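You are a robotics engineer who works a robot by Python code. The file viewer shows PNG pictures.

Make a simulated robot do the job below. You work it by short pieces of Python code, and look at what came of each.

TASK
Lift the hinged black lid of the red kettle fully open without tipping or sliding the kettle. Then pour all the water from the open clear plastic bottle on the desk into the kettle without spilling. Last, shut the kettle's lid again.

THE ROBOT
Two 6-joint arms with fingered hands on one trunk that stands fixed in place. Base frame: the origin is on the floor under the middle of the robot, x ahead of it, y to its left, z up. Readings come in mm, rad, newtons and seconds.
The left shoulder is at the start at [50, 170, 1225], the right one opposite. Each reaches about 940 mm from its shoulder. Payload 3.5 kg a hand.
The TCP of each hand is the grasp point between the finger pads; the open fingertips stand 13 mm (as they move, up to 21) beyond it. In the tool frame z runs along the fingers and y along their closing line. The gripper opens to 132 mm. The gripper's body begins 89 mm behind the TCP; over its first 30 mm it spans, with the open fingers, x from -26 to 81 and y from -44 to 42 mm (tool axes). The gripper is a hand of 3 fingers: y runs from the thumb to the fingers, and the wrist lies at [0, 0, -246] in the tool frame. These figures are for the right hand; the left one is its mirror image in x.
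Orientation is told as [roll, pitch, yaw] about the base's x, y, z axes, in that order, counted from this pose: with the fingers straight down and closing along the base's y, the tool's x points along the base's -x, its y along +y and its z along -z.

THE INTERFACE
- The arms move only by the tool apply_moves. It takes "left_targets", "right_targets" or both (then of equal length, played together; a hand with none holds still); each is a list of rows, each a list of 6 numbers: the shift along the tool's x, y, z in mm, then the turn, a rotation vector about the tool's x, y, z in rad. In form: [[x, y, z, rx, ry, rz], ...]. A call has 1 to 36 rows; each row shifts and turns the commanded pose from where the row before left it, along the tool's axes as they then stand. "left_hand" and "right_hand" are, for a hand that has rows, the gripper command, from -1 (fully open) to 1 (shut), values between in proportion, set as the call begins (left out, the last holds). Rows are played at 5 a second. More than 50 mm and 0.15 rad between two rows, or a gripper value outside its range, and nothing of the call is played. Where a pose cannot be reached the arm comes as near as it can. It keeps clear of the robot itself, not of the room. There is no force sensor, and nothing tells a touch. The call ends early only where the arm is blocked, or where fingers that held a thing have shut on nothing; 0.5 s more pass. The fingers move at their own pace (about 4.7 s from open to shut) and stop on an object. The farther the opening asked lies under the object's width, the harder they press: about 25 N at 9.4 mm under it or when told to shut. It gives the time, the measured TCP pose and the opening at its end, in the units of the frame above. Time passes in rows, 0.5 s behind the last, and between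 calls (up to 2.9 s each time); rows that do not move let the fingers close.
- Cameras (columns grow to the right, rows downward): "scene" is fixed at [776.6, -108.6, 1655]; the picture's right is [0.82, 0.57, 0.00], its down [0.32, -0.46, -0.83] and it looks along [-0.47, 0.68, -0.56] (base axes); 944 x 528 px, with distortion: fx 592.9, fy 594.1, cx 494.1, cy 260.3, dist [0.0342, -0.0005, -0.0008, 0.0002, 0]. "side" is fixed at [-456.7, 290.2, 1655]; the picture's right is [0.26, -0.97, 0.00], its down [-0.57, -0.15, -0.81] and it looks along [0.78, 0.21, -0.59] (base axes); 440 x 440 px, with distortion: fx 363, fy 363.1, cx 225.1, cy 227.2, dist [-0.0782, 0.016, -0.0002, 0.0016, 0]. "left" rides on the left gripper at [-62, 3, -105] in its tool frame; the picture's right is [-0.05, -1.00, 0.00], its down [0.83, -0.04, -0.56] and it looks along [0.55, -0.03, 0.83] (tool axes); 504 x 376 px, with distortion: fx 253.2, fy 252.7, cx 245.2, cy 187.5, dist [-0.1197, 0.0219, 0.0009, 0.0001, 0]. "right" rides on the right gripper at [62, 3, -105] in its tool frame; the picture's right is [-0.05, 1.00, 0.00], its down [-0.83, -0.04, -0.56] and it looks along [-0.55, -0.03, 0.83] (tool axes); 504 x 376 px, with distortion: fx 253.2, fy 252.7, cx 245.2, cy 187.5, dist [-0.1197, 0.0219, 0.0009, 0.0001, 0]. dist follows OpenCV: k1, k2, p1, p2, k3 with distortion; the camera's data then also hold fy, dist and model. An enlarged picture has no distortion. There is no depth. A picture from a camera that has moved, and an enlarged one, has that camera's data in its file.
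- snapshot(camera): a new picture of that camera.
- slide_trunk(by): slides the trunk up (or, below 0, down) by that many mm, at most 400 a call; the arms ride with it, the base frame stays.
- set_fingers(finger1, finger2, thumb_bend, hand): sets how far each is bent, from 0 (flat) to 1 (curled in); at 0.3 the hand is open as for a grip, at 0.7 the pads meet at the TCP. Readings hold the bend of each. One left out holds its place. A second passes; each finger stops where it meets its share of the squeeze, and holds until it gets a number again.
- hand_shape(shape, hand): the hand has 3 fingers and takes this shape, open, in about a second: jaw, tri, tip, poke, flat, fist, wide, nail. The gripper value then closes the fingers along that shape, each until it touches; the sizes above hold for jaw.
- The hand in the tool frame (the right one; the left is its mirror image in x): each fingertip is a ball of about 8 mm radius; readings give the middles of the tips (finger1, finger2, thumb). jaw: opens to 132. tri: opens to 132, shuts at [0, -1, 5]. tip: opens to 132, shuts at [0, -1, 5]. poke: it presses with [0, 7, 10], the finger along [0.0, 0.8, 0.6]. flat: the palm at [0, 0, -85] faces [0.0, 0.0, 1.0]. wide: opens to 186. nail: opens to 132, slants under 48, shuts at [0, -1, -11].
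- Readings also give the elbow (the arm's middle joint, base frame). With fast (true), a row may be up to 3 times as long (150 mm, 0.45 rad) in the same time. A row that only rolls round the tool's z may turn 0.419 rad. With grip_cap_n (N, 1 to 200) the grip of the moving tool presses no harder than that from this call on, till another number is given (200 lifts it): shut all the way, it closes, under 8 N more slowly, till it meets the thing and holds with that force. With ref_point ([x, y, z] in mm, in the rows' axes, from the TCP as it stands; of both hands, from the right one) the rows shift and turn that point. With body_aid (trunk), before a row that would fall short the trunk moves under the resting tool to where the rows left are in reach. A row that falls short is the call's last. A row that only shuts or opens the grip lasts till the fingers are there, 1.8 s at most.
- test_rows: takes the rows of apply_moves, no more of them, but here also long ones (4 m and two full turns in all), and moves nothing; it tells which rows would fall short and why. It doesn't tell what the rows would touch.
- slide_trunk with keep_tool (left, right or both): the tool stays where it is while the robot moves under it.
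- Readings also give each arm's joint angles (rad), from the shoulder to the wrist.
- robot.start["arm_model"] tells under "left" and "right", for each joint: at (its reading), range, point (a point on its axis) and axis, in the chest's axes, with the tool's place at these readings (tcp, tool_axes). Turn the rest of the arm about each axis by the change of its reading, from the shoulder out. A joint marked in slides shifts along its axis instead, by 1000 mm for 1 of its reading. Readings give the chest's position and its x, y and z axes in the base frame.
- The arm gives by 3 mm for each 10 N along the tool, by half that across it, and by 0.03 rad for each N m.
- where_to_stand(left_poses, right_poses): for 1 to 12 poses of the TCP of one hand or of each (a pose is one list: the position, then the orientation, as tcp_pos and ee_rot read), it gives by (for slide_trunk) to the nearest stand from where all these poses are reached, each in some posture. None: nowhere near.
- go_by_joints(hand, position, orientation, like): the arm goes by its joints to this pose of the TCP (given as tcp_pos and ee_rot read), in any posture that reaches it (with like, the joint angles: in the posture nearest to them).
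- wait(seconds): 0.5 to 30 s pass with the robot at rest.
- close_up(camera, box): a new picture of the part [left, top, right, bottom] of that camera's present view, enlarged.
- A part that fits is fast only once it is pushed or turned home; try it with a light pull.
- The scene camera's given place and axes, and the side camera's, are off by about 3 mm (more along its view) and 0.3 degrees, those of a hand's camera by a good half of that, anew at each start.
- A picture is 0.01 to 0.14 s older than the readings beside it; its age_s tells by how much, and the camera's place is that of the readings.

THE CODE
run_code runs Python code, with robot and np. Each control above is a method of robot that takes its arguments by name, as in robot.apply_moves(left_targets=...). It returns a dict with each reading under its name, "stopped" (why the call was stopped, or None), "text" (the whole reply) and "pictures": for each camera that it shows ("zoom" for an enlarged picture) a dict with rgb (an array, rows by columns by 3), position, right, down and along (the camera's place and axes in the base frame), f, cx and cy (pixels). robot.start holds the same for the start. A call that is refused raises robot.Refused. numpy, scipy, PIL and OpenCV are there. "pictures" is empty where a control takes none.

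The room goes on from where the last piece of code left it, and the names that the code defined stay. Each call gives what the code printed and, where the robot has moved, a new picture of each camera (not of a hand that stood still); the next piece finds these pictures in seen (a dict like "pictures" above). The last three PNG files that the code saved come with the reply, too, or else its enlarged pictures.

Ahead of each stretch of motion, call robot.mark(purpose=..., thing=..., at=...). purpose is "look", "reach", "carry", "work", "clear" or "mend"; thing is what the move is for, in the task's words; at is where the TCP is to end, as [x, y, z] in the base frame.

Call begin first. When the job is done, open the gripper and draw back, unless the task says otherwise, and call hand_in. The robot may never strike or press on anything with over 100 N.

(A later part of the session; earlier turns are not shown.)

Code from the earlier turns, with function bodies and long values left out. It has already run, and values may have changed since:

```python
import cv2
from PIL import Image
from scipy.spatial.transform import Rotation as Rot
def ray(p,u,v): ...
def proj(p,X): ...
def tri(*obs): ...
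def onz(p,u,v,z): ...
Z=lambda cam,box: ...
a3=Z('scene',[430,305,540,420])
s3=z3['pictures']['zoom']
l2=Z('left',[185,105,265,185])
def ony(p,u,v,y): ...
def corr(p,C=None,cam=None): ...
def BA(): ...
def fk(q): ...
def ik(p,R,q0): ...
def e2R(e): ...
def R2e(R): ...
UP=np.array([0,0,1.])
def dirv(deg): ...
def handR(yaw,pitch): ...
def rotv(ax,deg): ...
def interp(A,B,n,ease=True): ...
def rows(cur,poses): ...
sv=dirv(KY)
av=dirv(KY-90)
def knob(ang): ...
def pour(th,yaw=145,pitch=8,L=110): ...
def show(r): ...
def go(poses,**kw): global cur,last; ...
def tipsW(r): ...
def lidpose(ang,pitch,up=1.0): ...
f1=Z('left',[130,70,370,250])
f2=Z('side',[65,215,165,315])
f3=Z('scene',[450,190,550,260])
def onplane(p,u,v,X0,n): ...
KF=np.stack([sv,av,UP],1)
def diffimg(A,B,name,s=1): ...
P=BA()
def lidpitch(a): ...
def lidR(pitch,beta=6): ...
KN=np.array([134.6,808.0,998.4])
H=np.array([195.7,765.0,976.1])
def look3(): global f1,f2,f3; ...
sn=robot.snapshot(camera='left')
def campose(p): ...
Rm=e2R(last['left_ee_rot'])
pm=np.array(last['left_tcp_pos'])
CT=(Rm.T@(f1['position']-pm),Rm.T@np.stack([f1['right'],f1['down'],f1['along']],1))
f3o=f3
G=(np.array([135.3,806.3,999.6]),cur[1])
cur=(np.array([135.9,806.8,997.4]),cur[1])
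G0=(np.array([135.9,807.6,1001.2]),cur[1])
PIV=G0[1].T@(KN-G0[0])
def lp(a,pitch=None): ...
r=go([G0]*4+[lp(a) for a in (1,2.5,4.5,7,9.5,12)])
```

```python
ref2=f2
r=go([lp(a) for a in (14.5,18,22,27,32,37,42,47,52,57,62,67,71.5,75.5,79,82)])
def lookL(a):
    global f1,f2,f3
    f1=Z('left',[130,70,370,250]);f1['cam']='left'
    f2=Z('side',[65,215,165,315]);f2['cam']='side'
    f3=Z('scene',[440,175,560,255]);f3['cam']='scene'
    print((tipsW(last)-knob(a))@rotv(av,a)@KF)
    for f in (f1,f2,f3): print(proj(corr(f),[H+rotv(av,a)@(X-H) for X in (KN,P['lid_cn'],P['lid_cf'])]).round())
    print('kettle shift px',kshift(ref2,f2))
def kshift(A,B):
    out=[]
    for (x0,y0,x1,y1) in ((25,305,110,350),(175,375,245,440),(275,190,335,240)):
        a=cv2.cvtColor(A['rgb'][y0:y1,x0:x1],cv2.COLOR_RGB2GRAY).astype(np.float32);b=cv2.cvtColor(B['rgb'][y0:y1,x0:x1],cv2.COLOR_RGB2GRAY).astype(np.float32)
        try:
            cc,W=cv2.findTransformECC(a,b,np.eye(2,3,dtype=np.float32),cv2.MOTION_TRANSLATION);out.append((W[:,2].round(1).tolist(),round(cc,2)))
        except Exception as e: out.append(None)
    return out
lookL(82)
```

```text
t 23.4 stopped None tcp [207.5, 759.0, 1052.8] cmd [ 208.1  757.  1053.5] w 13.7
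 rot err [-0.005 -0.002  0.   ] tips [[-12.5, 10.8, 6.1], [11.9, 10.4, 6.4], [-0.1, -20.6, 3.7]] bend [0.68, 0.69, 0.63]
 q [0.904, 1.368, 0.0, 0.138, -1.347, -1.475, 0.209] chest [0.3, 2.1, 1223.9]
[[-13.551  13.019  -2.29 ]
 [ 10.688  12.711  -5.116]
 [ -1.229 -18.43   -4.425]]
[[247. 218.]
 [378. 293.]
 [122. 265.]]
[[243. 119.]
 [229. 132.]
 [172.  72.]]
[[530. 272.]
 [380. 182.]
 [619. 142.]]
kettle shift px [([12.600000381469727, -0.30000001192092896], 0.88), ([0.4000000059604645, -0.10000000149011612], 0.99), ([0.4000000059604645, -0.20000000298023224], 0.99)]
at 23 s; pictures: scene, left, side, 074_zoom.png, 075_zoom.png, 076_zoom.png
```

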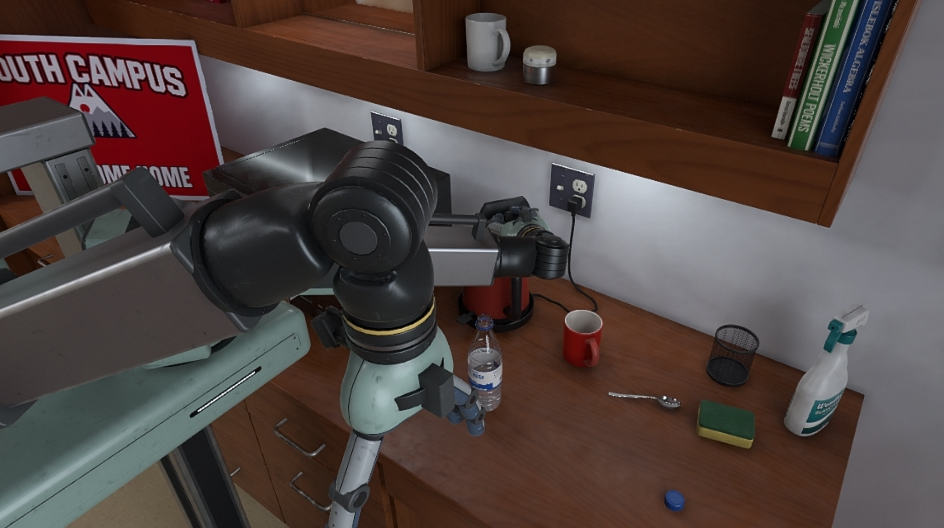

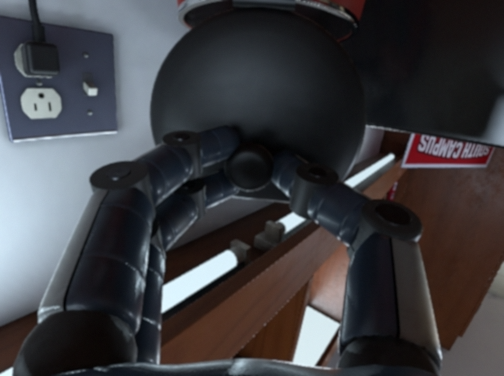

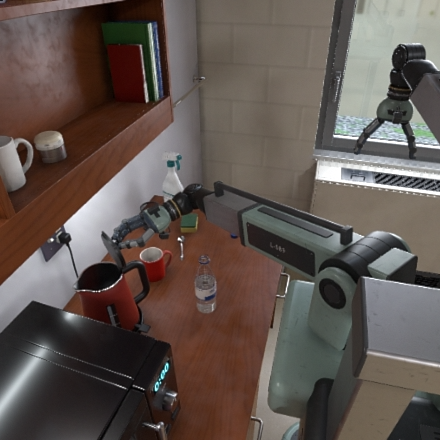

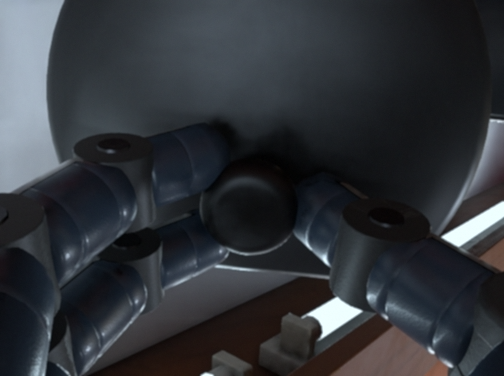

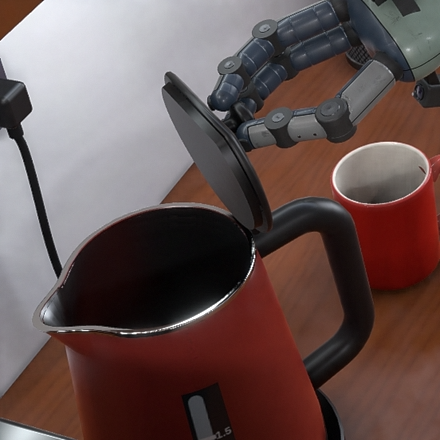

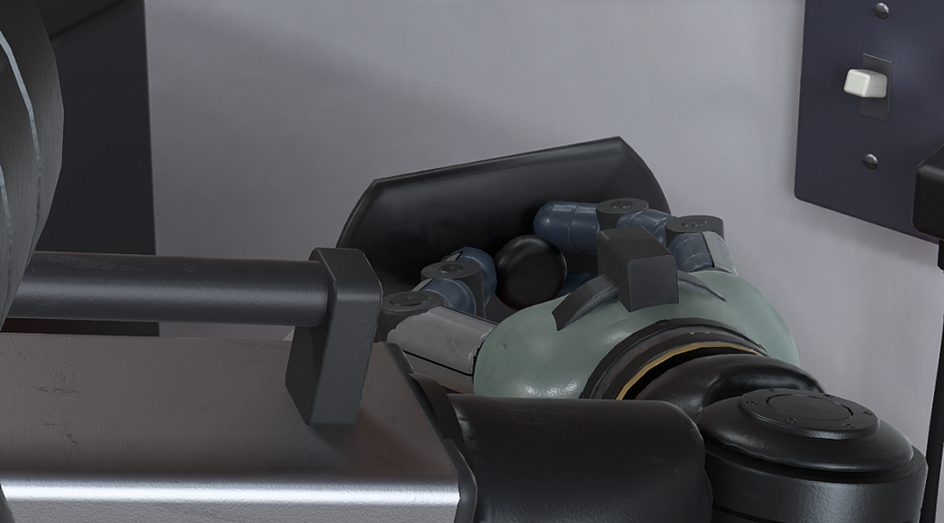

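```python
ref2=f2
r=go([lp(a) for a in (85,88,91,93)])
lookL(93)
```

```text
t 24.6 stopped None tcp [220.1, 748.8, 1051.5] cmd [ 220.   748.7 1049.4] w 14.7
 rot err [-0.006 -0.004 -0.002] tips [[-11.5, 10.9, 5.5], [11.8, 9.6, 5.7], [-0.1, -18.9, 2.9]] bend [0.69, 0.69, 0.63]
 q [0.866, 1.311, 0.0, 0.147, -1.47, -1.532, 0.267] chest [-0.7, -0.0, 1224.3]
[[ -9.967  11.931   0.595]
 [ 12.977  10.734  -3.498]
 [  1.287 -17.941  -1.819]]
[[249. 206.]
 [380. 290.]
 [122. 262.]]
[[265. 114.]
 [260. 118.]
 [202.  59.]]
[[547. 305.]
 [402. 210.]
 [644. 170.]]
kettle shift px [([2.9000000953674316, -1.399999976158142], 0.62), None, ([16.399999618530273, -5.300000190734863], 0.89)]
at 25 s; pictures: scene, left, side, 079_zoom.png, 080_zoom.png, 081_zoom.png
```

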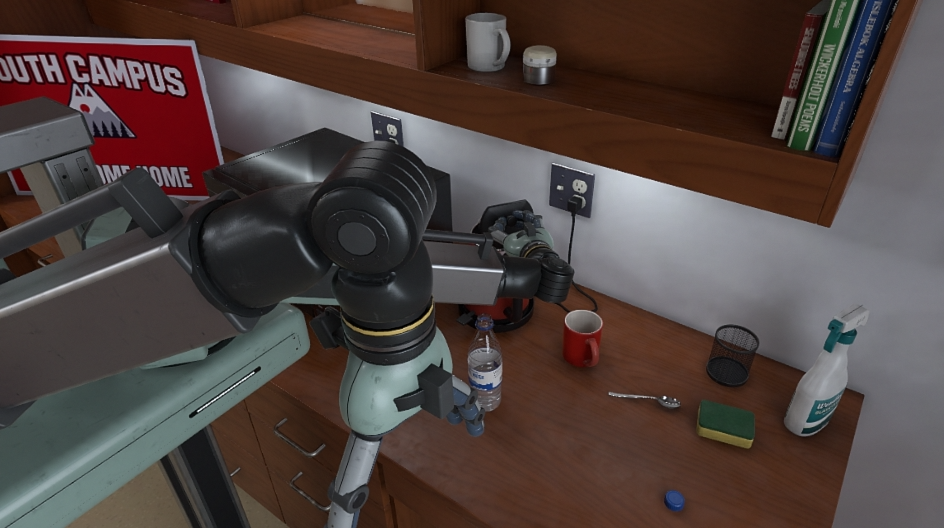

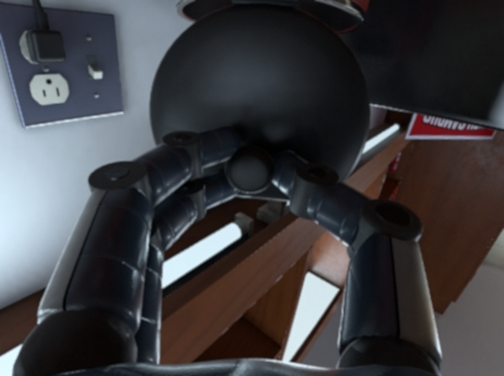

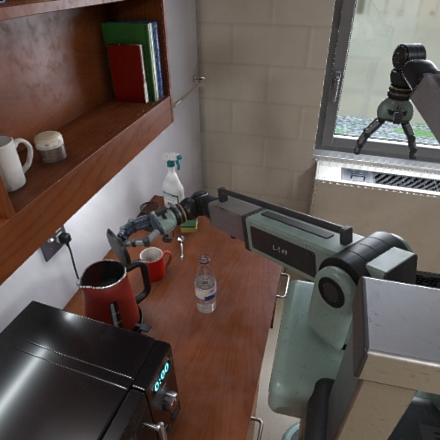

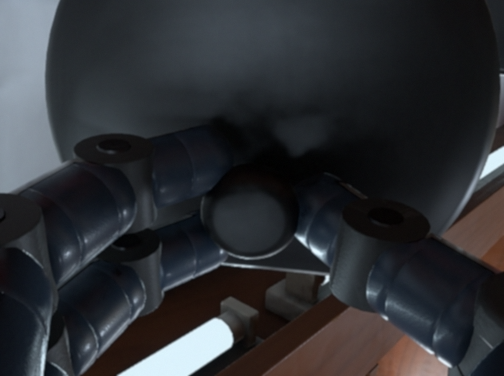

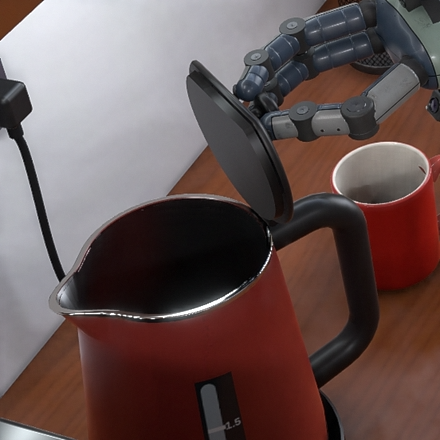

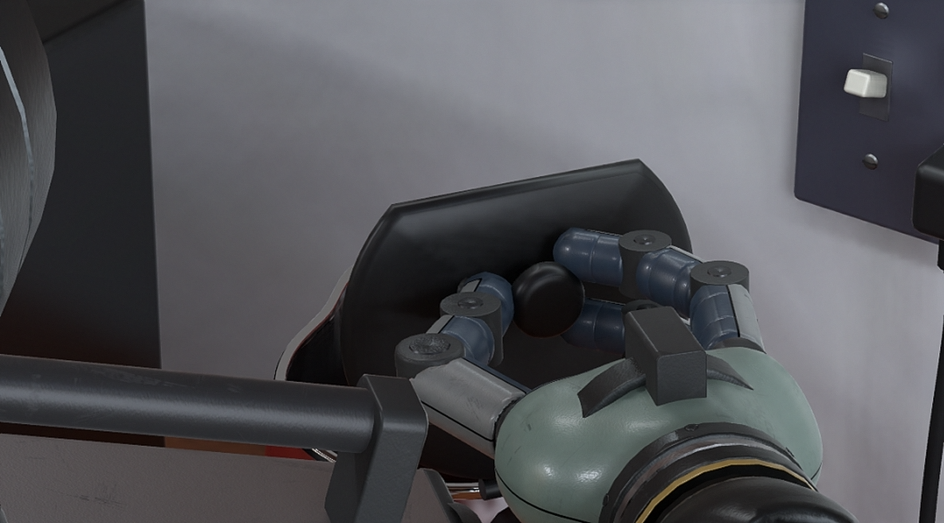

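```python
robot.mark(purpose='mend',thing='red kettle',at=[float(v) for v in lp(81.5)[0]])
r=go([lp(a) for a in (90,87,84.5,82.7,81.5)])
lookL(81.5)
diffimg(ref2,f2,'d.png')
```

```text
t 26.0 stopped None tcp [207.4, 757.9, 1051.7] cmd [ 207.6  757.4 1053.6] w 15.0
 rot err [-0.004 -0.002  0.001] tips [[-11.5, 10.9, 5.5], [11.8, 9.6, 5.7], [-0.1, -18.9, 2.9]] bend [0.68, 0.69, 0.63]
 q [0.906, 1.37, 0.0, 0.138, -1.34, -1.471, 0.208] chest [0.3, 0.9, 1224.7]
[[-13.858  12.104  -0.805]
 [  9.296  10.872  -3.449]
 [ -2.509 -17.785  -2.415]]
[[251. 216.]
 [381. 291.]
 [125. 264.]]
[[242. 119.]
 [228. 133.]
 [171.  73.]]
[[529. 271.]
 [379. 181.]
 [618. 141.]]
kettle shift px [([0.4000000059604645, 0.30000001192092896], 0.99), ([0.699999988079071, 0.0], 1.0), ([0.10000000149011612, -0.10000000149011612], 1.0)]
at 26 s; pictures: scene, left, side, d.png
```

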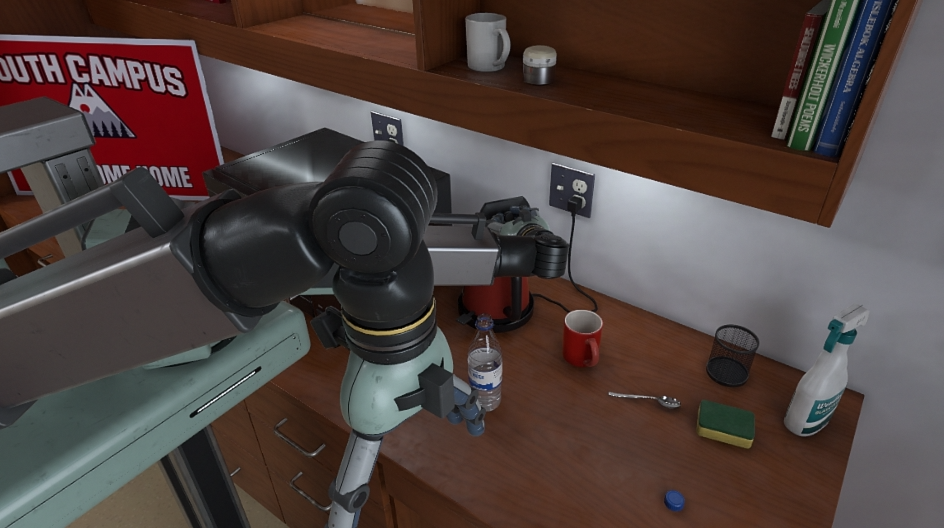

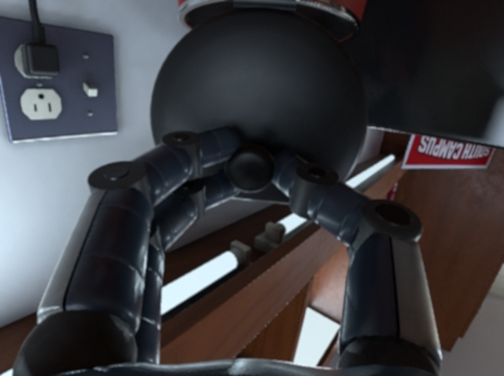

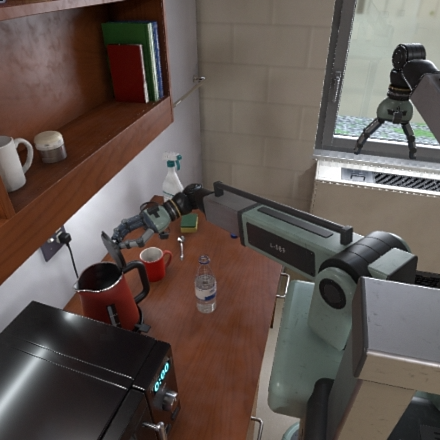

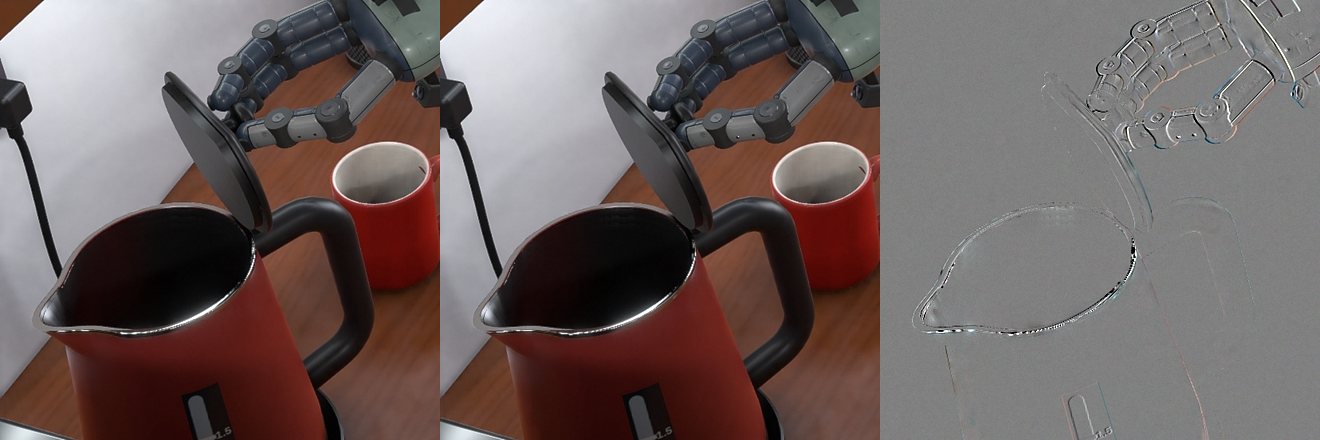

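```python
def circ(c,rad,n=72,ax=UP):
    u=np.cross(ax,[1,0,0.3]);u/=np.linalg.norm(u);v=np.cross(ax,u);t=np.linspace(0,2*np.pi,n)
    return np.array(c)+rad*(np.outer(np.cos(t),u)+np.outer(np.sin(t),v))
def overlay(p,curves,name=None,s=2,crop=None):
    im=cv2.resize(np.ascontiguousarray(p['rgb']),None,fx=s,fy=s,interpolation=cv2.INTER_CUBIC)
    for c in curves:
        for u,v in proj(corr(p),c): cv2.circle(im,(int(round((u+.5)*s)),int(round((v+.5)*s))),1,(0,255,0),-1)
    if crop: im=im[crop[1]*s:crop[3]*s,crop[0]*s:crop[2]*s]
    if name: Image.fromarray(im).save(name)
    return im
rim=np.array([onz(corr(f2),u,v,974.5) for u,v in ((100,232),(135,212),(175,204),(212,208),(253,258),(240,290),(200,316),(150,332))])
A=np.c_[2*rim[:,:2],np.ones(len(rim))];so=np.linalg.lstsq(A,(rim[:,:2]**2).sum(1),rcond=None)[0];KC=np.r_[so[:2],974.5];KR=np.sqrt(so[2]+so[0]**2+so[1]**2)
print('rim',KC,KR,(KC-H)@KF)
BX=P['mouth'][:2];BM=P['mouth'][2];print(P['mouth'])
prof=[(765,31),(826,32.5),(872,32.5),(890,32.5),(925,24),(952,16.5),(972.9,13)]
cs=[circ(np.r_[BX,z],rr,48) for z,rr in prof]
i1=overlay(a3,cs,crop=(360,20,580,500));i2=overlay(s3,cs,crop=(130,0,320,440));i3=overlay(l2,cs,crop=(120,0,350,376))
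hh=max(i.shape[0] for i in (i1,i2,i3))
Image.fromarray(np.hstack([np.pad(i,((0,hh-i.shape[0]),(0,0),(0,0))) for i in (i1,i2,i3)])).save('bot.png')
_=overlay(f2,[circ(KC,KR)],'rim.png')
```

```text
rim [144.343 798.263 974.5  ] 57.9327631405094 [61.148 -2.209 -1.6  ]
[293.972 551.079 972.946]
at 26 s; pictures: bot.png, rim.png
```

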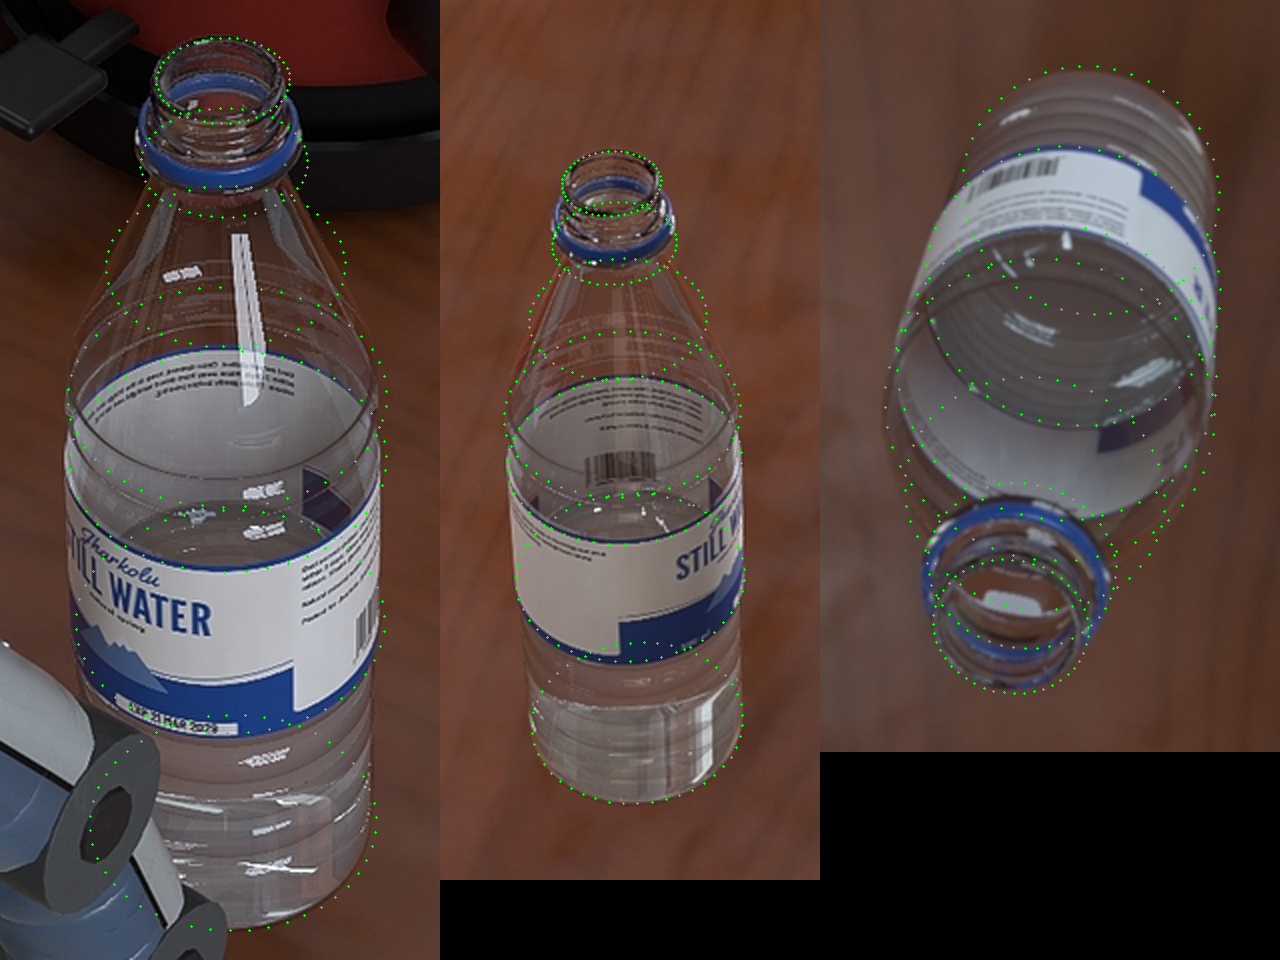

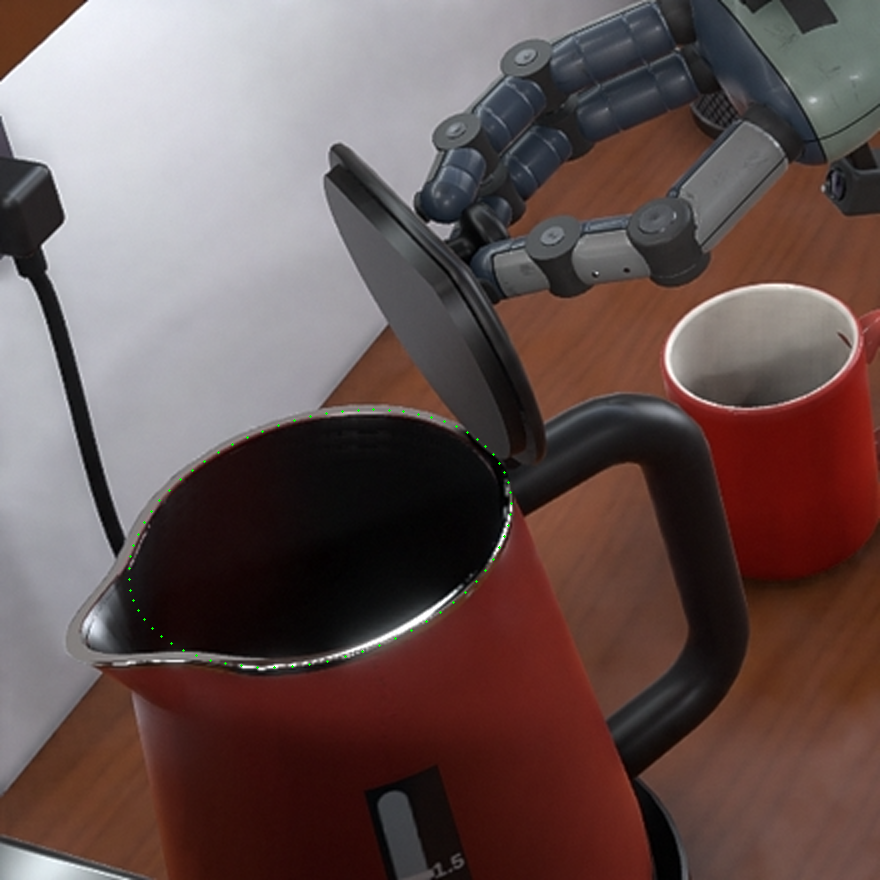

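```python
KC=np.array([145.3,799.6,973.5])
Lopen=(cur[0].copy(),cur[1].copy())
back=-(cur[1][:,2])
path=[(Lopen[0]+back*d,Lopen[1]) for d in (0.1,0.7,1.5,3,8,18,32,46)]
robot.mark(purpose='clear',thing='lid of the red kettle',at=[float(v) for v in path[-1][0]])
ref3=f2
r=go(path,left_hand=-1)
lookL(80)
```

```text
t 29.4 stopped None tcp [240.8, 728.1, 1065.2] cmd [ 241.2  728.  1064.6] w 131.4
 rot err [-0.003 -0.005 -0.003] tips [[-11.8, 73.8, 5.1], [11.7, 74.0, 5.6], [-0.2, -75.5, 4.5]] bend [0.3, 0.3, 0.3]
 q [0.824, 1.393, 0.0, 0.134, -1.323, -1.555, 0.206] chest [0.4, 0.4, 1224.8]
[[ -8.632  69.38   54.159]
 [ 14.768  69.639  51.941]
 [  1.827 -79.11   37.827]]
[[245. 137.]
 [347. 206.]
 [147. 185.]]
[[239. 120.]
 [224. 135.]
 [167.  75.]]
[[526. 267.]
 [376. 178.]
 [615. 138.]]
kettle shift px [([0.30000001192092896, -0.8999999761581421], 0.99), ([-0.10000000149011612, -0.5], 1.0), ([0.699999988079071, -0.10000000149011612], 1.0)]
at 29 s; pictures: scene, left, side, 089_zoom.png, 090_zoom.png, 091_zoom.png
```

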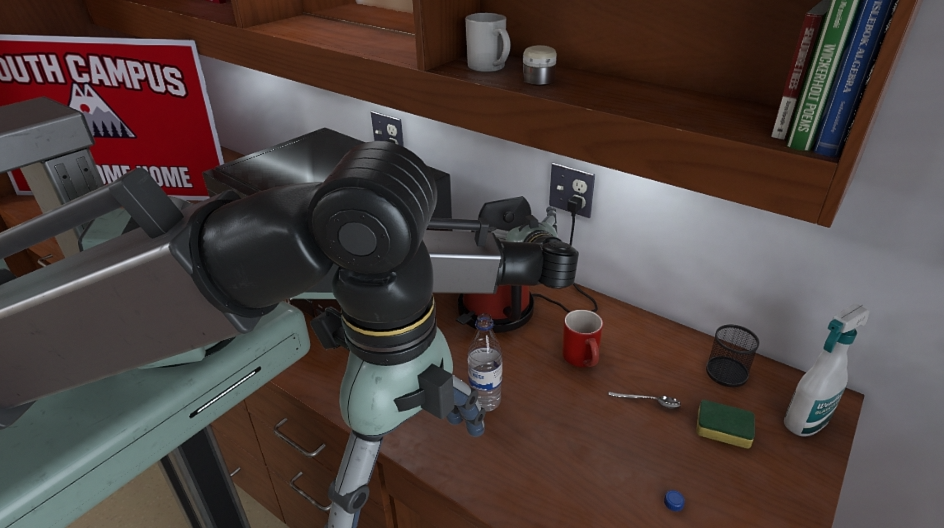

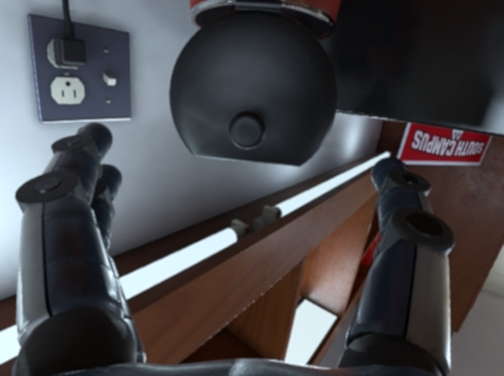

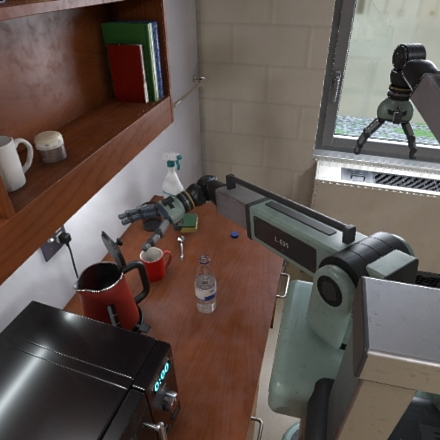

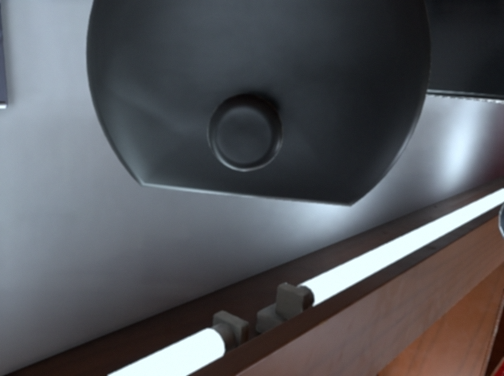

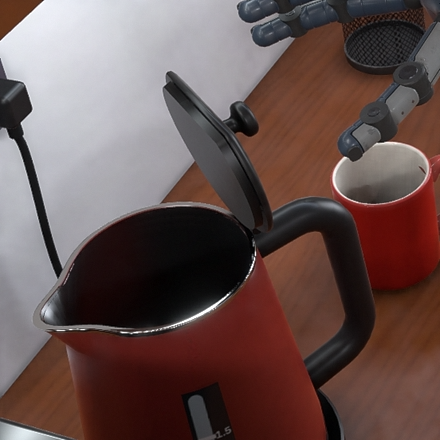

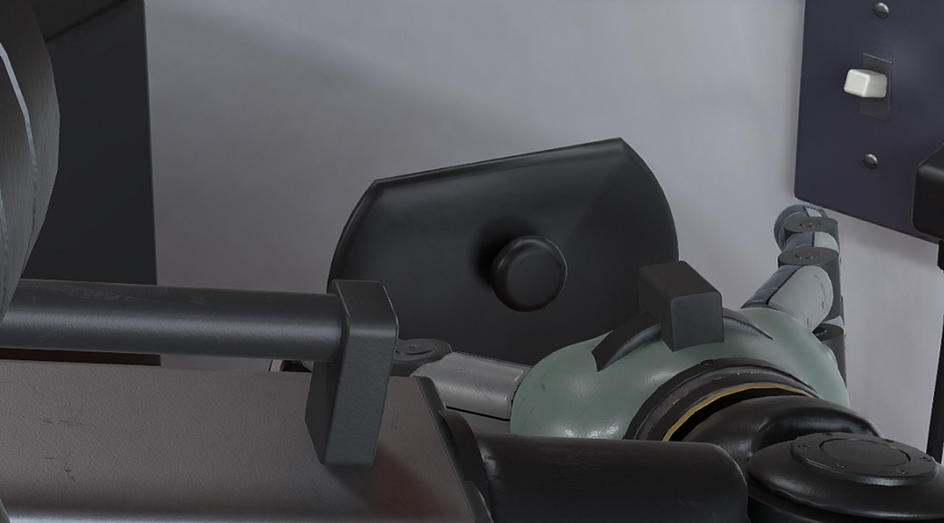

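```python
from scipy.interpolate import CubicSpline, PchipInterpolator
ref_open=f2; ref_open3=f3
KOPEN=tri((corr(f1),245,131),(corr(f2),243,119),(corr(f3),529,272));print('knob open',KOPEN,knob(81))
def cap(a,b,r,n=5): return [(np.array(a)+(np.array(b)-np.array(a))*t,r) for t in np.linspace(0,1,n)]
def handsph(w):
    yt=w/2+8;yk=max(48,w*0.2+42);S_=[]
    for x,sg in ((12,1),(-12,1),(0,-1)):
        S_+=[('fing',)+c for c in cap([x,sg*32,-85],[x,sg*yk,-42],13)+cap([x,sg*yk,-42],[x,sg*yt,5],11)]
    S_+=[('body',)+c for c in cap([0,-18,-112],[0,18,-112],36,3)+cap([0,0,-140],[0,0,-246],42)]
    S_+=[('cam',np.array([-68,3,-115.]),22),('cam',np.array([-45,3,-135.]),22),('box',np.array([36,0,-105.]),22)]
    return S_
def sdcyl(X,c,r,z0,z1):
    d=np.array([np.hypot(X[0]-c[0],X[1]-c[1])-r,max(z0-X[2],X[2]-z1)]);return np.linalg.norm(np.maximum(d,0))+min(d.max(),0)
def sdbox(X,lo,hi):
    d=np.maximum(np.array(lo)-X,X-np.array(hi));return np.linalg.norm(np.maximum(d,0))+min(d.max(),0)
def obst(X,bottle=True,lid=81):
    o={'desk':sdbox(X,[-900,340,0],[900,1000,762]),'mw':sdbox(X,[-600,505,760],[-30-(865-min(max(X[1],512),865))*0.064,870,1038]),
       'shelf':sdbox(X,[-900,798,1192],[760,1000,1900]),'mug':sdcyl(X,(387,772),70,760,857),
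       'kettle':min(sdcyl(X,KC,60+max(0,min(200,975-X[2]))*0.11,760,975),sdbox((X-H)@KF,[-78,-13,-180],[0,13,-8]),sdbox((X-H)@KF,[100,-22,-40],[146,22,0])),
       'lid':sdbox((X-H)@rotv(av,lid)@KF,[0,-59,-8],[108,59,9]),'knob':np.linalg.norm(X-knob(lid))-13}
    if bottle: o['bottle']=min(sdcyl(X,BX,32,760,915),sdcyl(X,BX,18,760,974))
    return o
def bottlepts():
    out=[]
    for z,rr in ((762,31),(800,32),(850,32),(895,32),(910,28),(925,23),(945,15),(957,16.5),(973,13.5)):
        out+=list(circ(np.r_[BX,z],rr,13))
    return np.array(out)
def check(path,w,bottle=True,held=None,lid=81,verbose=True):
    q=np.array(last['left_joint angles']);best={};qs=[]
    for i,(p,R) in enumerate(path):
        q=ik(p,R,q);qs.append(q);W=p-246*R[:,2];Sh=np.array([50,170,1225.]);u=(Sh-W)/np.linalg.norm(Sh-W)
        sp=[(n,p+R@c,rr) for n,c,rr in handsph(w)]+[('arm',)+c for c in cap(W,W+u*70,42,3)+cap(W+u*90,Sh,58,14)+cap(Sh-u*310,Sh,78,6)]
        if held is not None: sp+=[('held',p+R@c,0) for c in held]
        for n,X,rr in sp:
            for k,d in obst(X,bottle,lid).items():
                if d-rr<best.get((n,k),(60,))[0]: best[(n,k)]=(round(d-rr),i)
    qs=np.array(qs);print('clear',best);print('qmin',qs.min(0),'qmax',qs.max(0))
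    rw=np.array(rows(cur,path));print('n',len(rw),'max step',np.linalg.norm(rw[1:,:3],axis=1).max(),np.linalg.norm(rw[1:,3:],axis=1).max())
def spline(keys,n,ease=0.7,rw=200):
    ps=np.array([k[0] for k in keys]);R0=keys[0][1]
    rv=np.array([Rot.from_matrix(R0.T@k[1]).as_rotvec() for k in keys])
    Y=np.c_[ps,rv*rw];s=np.r_[0,np.cumsum(np.linalg.norm(np.diff(Y,axis=0),axis=1))]
    cs=CubicSpline(s,Y,bc_type='natural');t=np.arange(1,n+1)/n;t=(1-ease)*t+ease*(3*t*t-2*t**3)
    return [(y[:3],R0@Rot.from_rotvec(y[3:]/rw).as_matrix()) for y in cs(t*s[-1])]
BY=132;RB=handR(BY,9)
GB=(np.r_[BX,852.]-RB@np.array([0,-0.7,1.0]),RB)
preB=(GB[0]-dirv(BY)*48+UP*30,RB)
keys=[cur,(np.array([300,640,1075.]),handR(141,13)),(np.array([338,535,1025.]),handR(134,10)),(GB[0]-dirv(BY)*66+UP*95,RB),preB]
path=spline(keys,15)
check(path+interp(preB,GB,4),132)
print(np.array([p for p,R in path]).round())
print(robot.test_rows(left_targets=rows(cur,path+interp(preB,GB,4)))['text'])
```

```text
knob open (array([ 205.204,  758.648, 1052.428]), [1.0, 0.7, 0.6]) [ 204.27   759.216 1053.383]
clear {('fing', 'lid'): (54, 0), ('fing', 'bottle'): (29, 18), ('cam', 'desk'): (19, 18), ('body', 'bottle'): (44, 18), ('box', 'bottle'): (45, 18)}
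qmin [ 0.325  0.937  0.     0.099 -1.323 -1.869  0.21 ] qmax [ 0.805  1.403  0.     0.144 -1.227 -1.581  0.674]
n 19 max step 34.544827784647076 0.042564569125459806
[[ 248.  719. 1067.]
 [ 258.  705. 1070.]
 [ 271.  687. 1073.]
 [ 286.  665. 1075.]
 [ 301.  639. 1075.]
 [ 314.  610. 1070.]
 [ 326.  579. 1058.]
 [ 334.  551. 1040.]
 [ 339.  528. 1016.]
 [ 341.  511.  987.]
 [ 340.  503.  957.]
 [ 337.  503.  931.]
 [ 333.  507.  909.]
 [ 330.  512.  893.]
 [ 327.  515.  882.]]
left hand would fall short: row 18, 19 (row 18: the arm would meet the robot's body; short by 12.0 mm and 0.0 rad; the last pose is in reach with the trunk moved by -50.0 mm; with body_aid the robot looks for a place from which the rows are in reach)
left fingertips at the last pose, as now bent (base frame): [[348.0, 603.0, 840.0], [345.0, 605.0, 863.0], [237.0, 504.0, 852.0]]
at 29 s; pictures: scene, side
```

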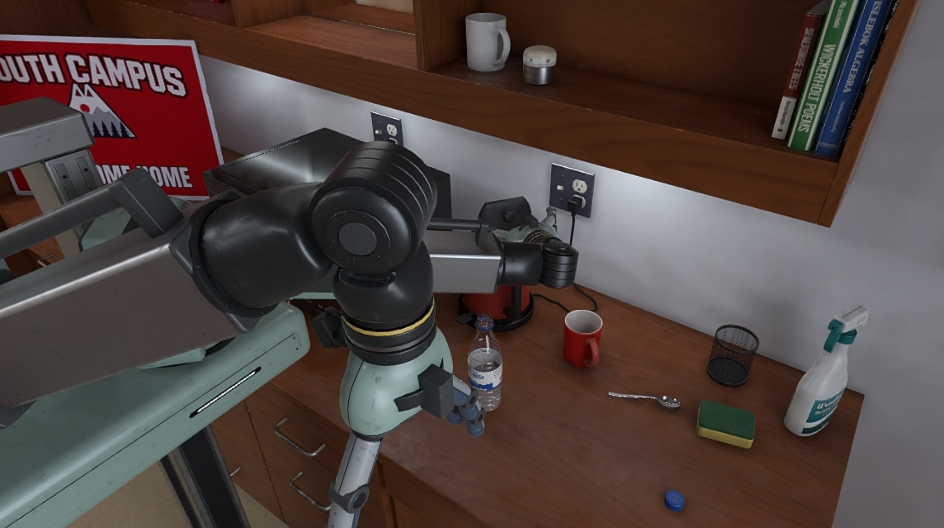

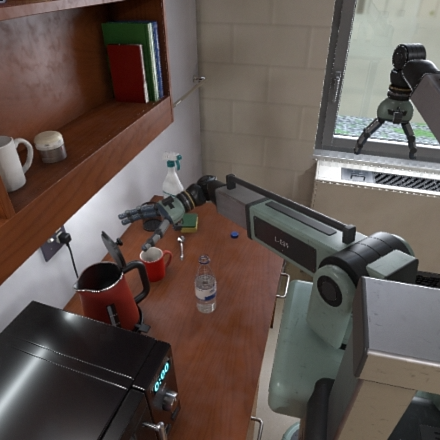

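```python
for BY,pt,z in ((132,9,866),(132,13,862),(138,10,862),(138,13,864),(142,12,862)):
    RB=handR(BY,pt);GB=(np.r_[BX,z]-RB@np.array([0,-0.7,1.0]),RB);preB=(GB[0]-dirv(BY)*48+UP*30,RB)
    keys=[cur,(np.array([300,640,1075.]),handR(143,13)),(np.array([338,535,1025.]),handR(BY+1,pt)),(GB[0]-dirv(BY)*62+UP*90,RB),preB]
    pa=spline(keys,15)+interp(preB,GB,4)+[(GB[0]-UP*d,RB) for d in (4,8,12,16,20)]
    print(BY,pt,z,ik(*GB,[.4,.95,0,.12,-1.3,-1.7,.6]),robot.test_rows(left_targets=rows(cur,pa))['text'].split('\n')[0])
```

```text
132 9 866 [ 0.457  0.957  0.     0.136 -1.281 -1.701  0.654] left hand would fall short: row 19, 20, 21, 22, 23, 24 (row 19: the arm would meet the robot's body; short by 12.0 mm and 0.0 rad; the last pose is in reach with the trunk moved by -50.0 mm; with body_aid the robot looks for a place from which the rows are in reach)
132 13 862 [ 0.464  0.975  0.     0.128 -1.231 -1.659  0.641] left hand would fall short: row 20, 21, 22, 23, 24 (row 20: the arm would meet the robot's body; short by 4.0 mm and 0.0 rad; the last pose is in reach with the trunk moved by -50.0 mm; with body_aid the robot looks for a place from which the rows are in reach)
138 10 862 [ 0.476  0.981  0.     0.156 -1.219 -1.765  0.656] left hand would fall short: row 20, 21, 22, 23, 24 (row 20: the arm would meet the robot's body; short by 4.0 mm and 0.0 rad; the last pose is in reach with the trunk moved by -50.0 mm; with body_aid the robot looks for a place from which the rows are in reach)
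138 13 864 [ 0.481  1.002  0.     0.147 -1.183 -1.737  0.642] left hand would fall short: row 23, 24 (row 23: the arm would meet the robot's body; short by 3.0 mm and 0.0 rad; the last pose is in reach with the trunk moved by -50.0 mm; with body_aid the robot looks for a place from which the rows are in reach)
142 12 862 [ 0.492  1.008  0.     0.164 -1.163 -1.795  0.653] left hand would fall short: row 24 (row 24: the arm would meet the robot's body; short by 4.0 mm and 0.0 rad; the last pose is in reach with the trunk moved by -50.0 mm; with body_aid the robot looks for a place from which the rows are in reach)
at 29 s; pictures: scene, side
```

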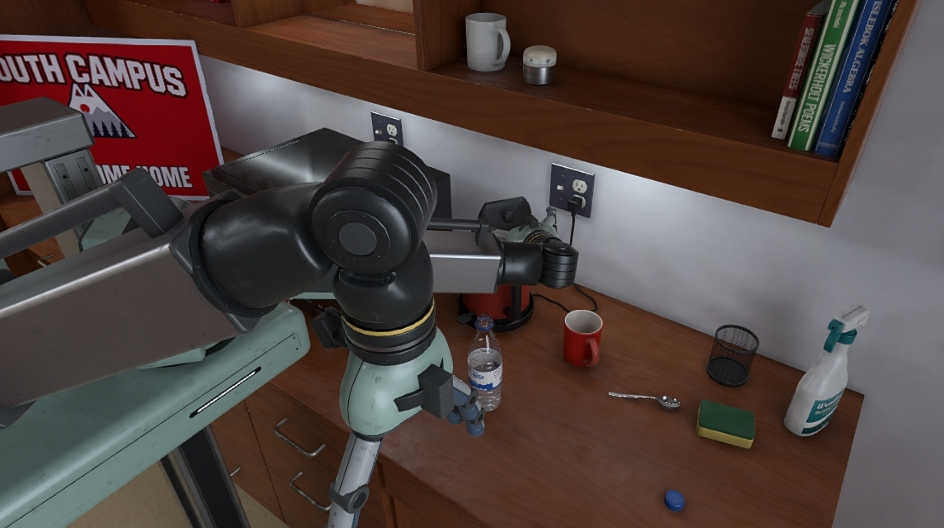

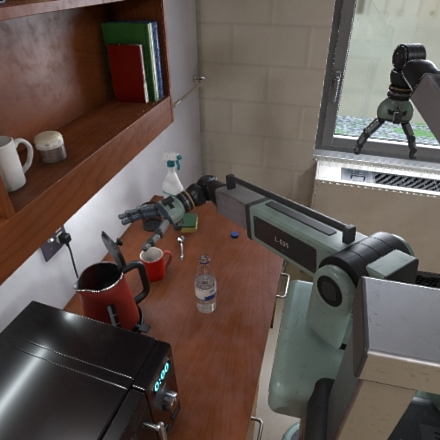

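```python
BY,pt,z=140,12,863
RB=handR(BY,pt);GB=(np.r_[BX,z]-RB@np.array([0,-0.7,1.0]),RB);preB=(GB[0]-dirv(BY)*45+UP*28,RB)
keys=[cur,(np.array([300,645,1075.]),handR(143,13)),(np.array([342,550,1025.]),handR(BY+1,pt)),(GB[0]-dirv(BY)*64+UP*88,RB),preB]
pathB=spline(keys,14)
check(pathB+interp(preB,GB,4),132)
MT=RB.T@(np.r_[BX,BM]-GB[0]);AT=RB.T@UP;HELD=(bottlepts()-GB[0])@RB
PY=150
def mouthpos(th):
    a=PchipInterpolator([40,55,70,80,90,105,135],[-120,-68,-32,-23,-20,-18,-10])(th)
    zz=PchipInterpolator([40,55,70,80,90,105,135],[1030,1030,1022,1014,1007,1002,1000])(th)
    return np.r_[(KC+sv*5+dirv(PY-90)*a)[:2],zz]
def bpose(m,th,yaw):
    R=rotv(dirv(yaw),th)@rotv(UP,yaw-BY)@RB
    return (np.array(m)-R@MT,R)
def ppose(th): return bpose(mouthpos(th),th,PY)
ck=[GB,bpose(np.r_[BX+[-3,2],BM+25],0,BY),bpose([240,590,1025],8,143),bpose([150,660,1034],30,148),ppose(55),ppose(70),ppose(76)]
carry=spline(ck,22,ease=0.8)
check(carry,63,bottle=False,held=HELD)
pr=[ppose(t) for t in range(76,136,4)]
check(pr,63,bottle=False,held=HELD)
print(np.array([np.r_[p+R@MT,np.degrees(np.arccos((R@AT)[2])),p] for p,R in carry]).round())
print(robot.test_rows(left_targets=rows(cur,pathB[1::2]+[GB]+carry[1::2]+pr))['text'])
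```

```text
clear {('fing', 'lid'): (55, 0), ('fing', 'bottle'): (29, 17), ('cam', 'desk'): (37, 17), ('body', 'bottle'): (43, 17), ('box', 'bottle'): (42, 17)}
qmin [ 0.371  1.002  0.     0.132 -1.323 -1.939  0.21 ] qmax [ 0.804  1.405  0.     0.158 -1.142 -1.585  0.649]
n 18 max step 36.568916285179014 0.019829131233092035
clear {('cam', 'desk'): (43, 0), ('held', 'desk'): (7, 0), ('held', 'lid'): (27, 21), ('fing', 'lid'): (22, 20), ('fing', 'kettle'): (26, 19), ('held', 'kettle'): (11, 20), ('body', 'lid'): (21, 21), ('box', 'lid'): (11, 21), ('held', 'mw'): (39, 16), ('body', 'kettle'): (40, 21), ('box', 'kettle'): (43, 21), ('box', 'knob'): (54, 21)}
qmin [ 0.486  1.012  0.     0.087 -1.438 -1.78  -0.905] qmax [ 1.042  1.161  0.     0.153 -1.181 -1.672  0.641]
n 22 max step 24.67495148215227 0.09709143061031887
clear {('fing', 'kettle'): (28, 0), ('fing', 'lid'): (-1, 12), ('body', 'lid'): (18, 14), ('body', 'kettle'): (40, 2), ('box', 'kettle'): (42, 2), ('box', 'lid'): (10, 4), ('box', 'knob'): (17, 14), ('held', 'mw'): (45, 3), ('held', 'kettle'): (11, 2), ('held', 'lid'): (9, 14), ('body', 'knob'): (20, 14), ('fing', 'knob'): (36, 14), ('held', 'knob'): (54, 14)}
qmin [ 1.039  1.161  0.     0.138 -1.651 -1.788 -1.98 ] qmax [ 1.039  1.238  0.     0.15  -1.438 -1.744 -0.905]
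n 15 max step 8.485048793157286 0.06981317007977357
[[ 294.  551.  980.    0.  295.  551.  870.]
 [ 293.  552.  990.    0.  294.  552.  880.]
 [ 289.  554. 1002.    0.  290.  554.  892.]
 [ 281.  560. 1012.    1.  281.  558.  903.]
 [ 268.  570. 1020.    3.  265.  565.  910.]
 [ 250.  583. 1024.    6.  244.  573.  914.]
 [ 231.  596. 1026.   10.  221.  582.  918.]
 [ 212.  609. 1028.   13.  199.  588.  921.]
 [ 195.  622. 1030.   17.  177.  595.  926.]
 [ 178.  635. 1032.   22.  157.  601.  930.]
 [ 162.  649. 1033.   26.  137.  607.  935.]
 [ 145.  665. 1034.   31.  116.  616.  940.]
 [ 130.  683. 1034.   37.   97.  627.  946.]
 [ 117.  702. 1034.   42.   80.  639.  952.]
 [ 108.  721. 1032.   48.   69.  651.  958.]
 [ 106.  738. 1031.   53.   64.  662.  964.]
 [ 111.  753. 1029.   58.   65.  672.  971.]
 [ 117.  764. 1026.   63.   69.  679.  976.]
 [ 123.  772. 1024.   68.   73.  684.  981.]
 [ 126.  776. 1021.   72.   75.  686.  985.]
 [ 128.  779. 1019.   74.   76.  687.  988.]
 [ 128.  780. 1017.   76.   76.  688.  990.]]
every row is in reach
left fingertips at the last pose, as now bent (base frame): [[64.0, 672.0, 1026.0], [68.0, 689.0, 1011.0], [117.0, 767.0, 1129.0]]
at 29 s; pictures: scene, side
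```

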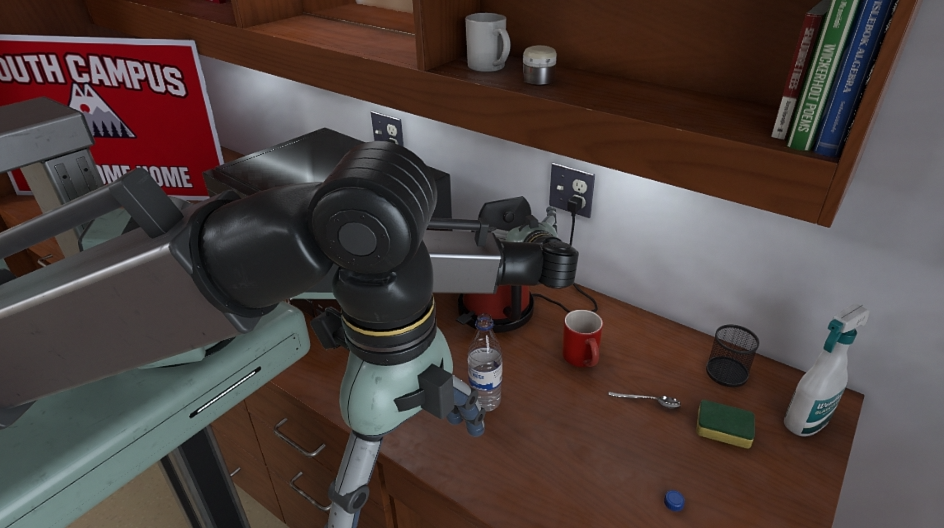

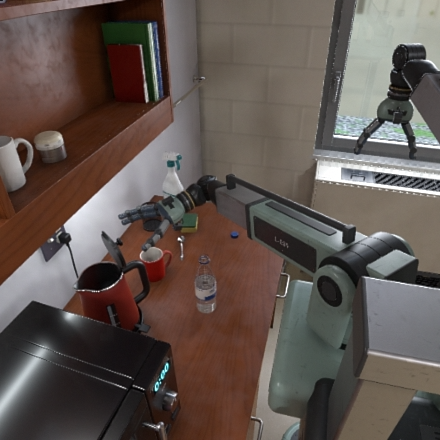

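```python
robot.mark(purpose='reach',thing='clear plastic bottle',at=[float(v) for v in GB[0]])
r=robot.hand_shape(shape='jaw',hand='left')
r=go(pathB,left_hand=-0.55,grip_cap_n=16)
h1=dict(seen['left']);h1=robot.snapshot(camera='left')['pictures']['left'];h1['cam']='left'
prof=[(765,30.5),(826,31.5),(872,31.5),(890,31.5),(957,16.5),(972.9,13)]
cs=[circ(np.r_[BX,z],rr,48) for z,rr in prof]
_=overlay(h1,cs,'h1.png')
h2=Z('side',[165,220,305,360]);h2['cam']='side';_=overlay(h2,cs,'h2.png')
```

```text
t 33.5 stopped None tcp [328.0, 522.3, 891.0] cmd [329.6 522.1 891.2] w 101.2
 rot err [-0.003  0.002  0.004] tips [[-12.1, 59.2, 4.8], [12.3, 58.5, 5.3], [-0.2, -60.2, 3.8]] bend [0.39, 0.39, 0.4]
 q [0.403, 1.061, 0.0, 0.157, -1.141, -1.862, 0.621] chest [-0.2, 0.4, 1224.0]
at 34 s; pictures: scene, left, side, h1.png, h2.png
```

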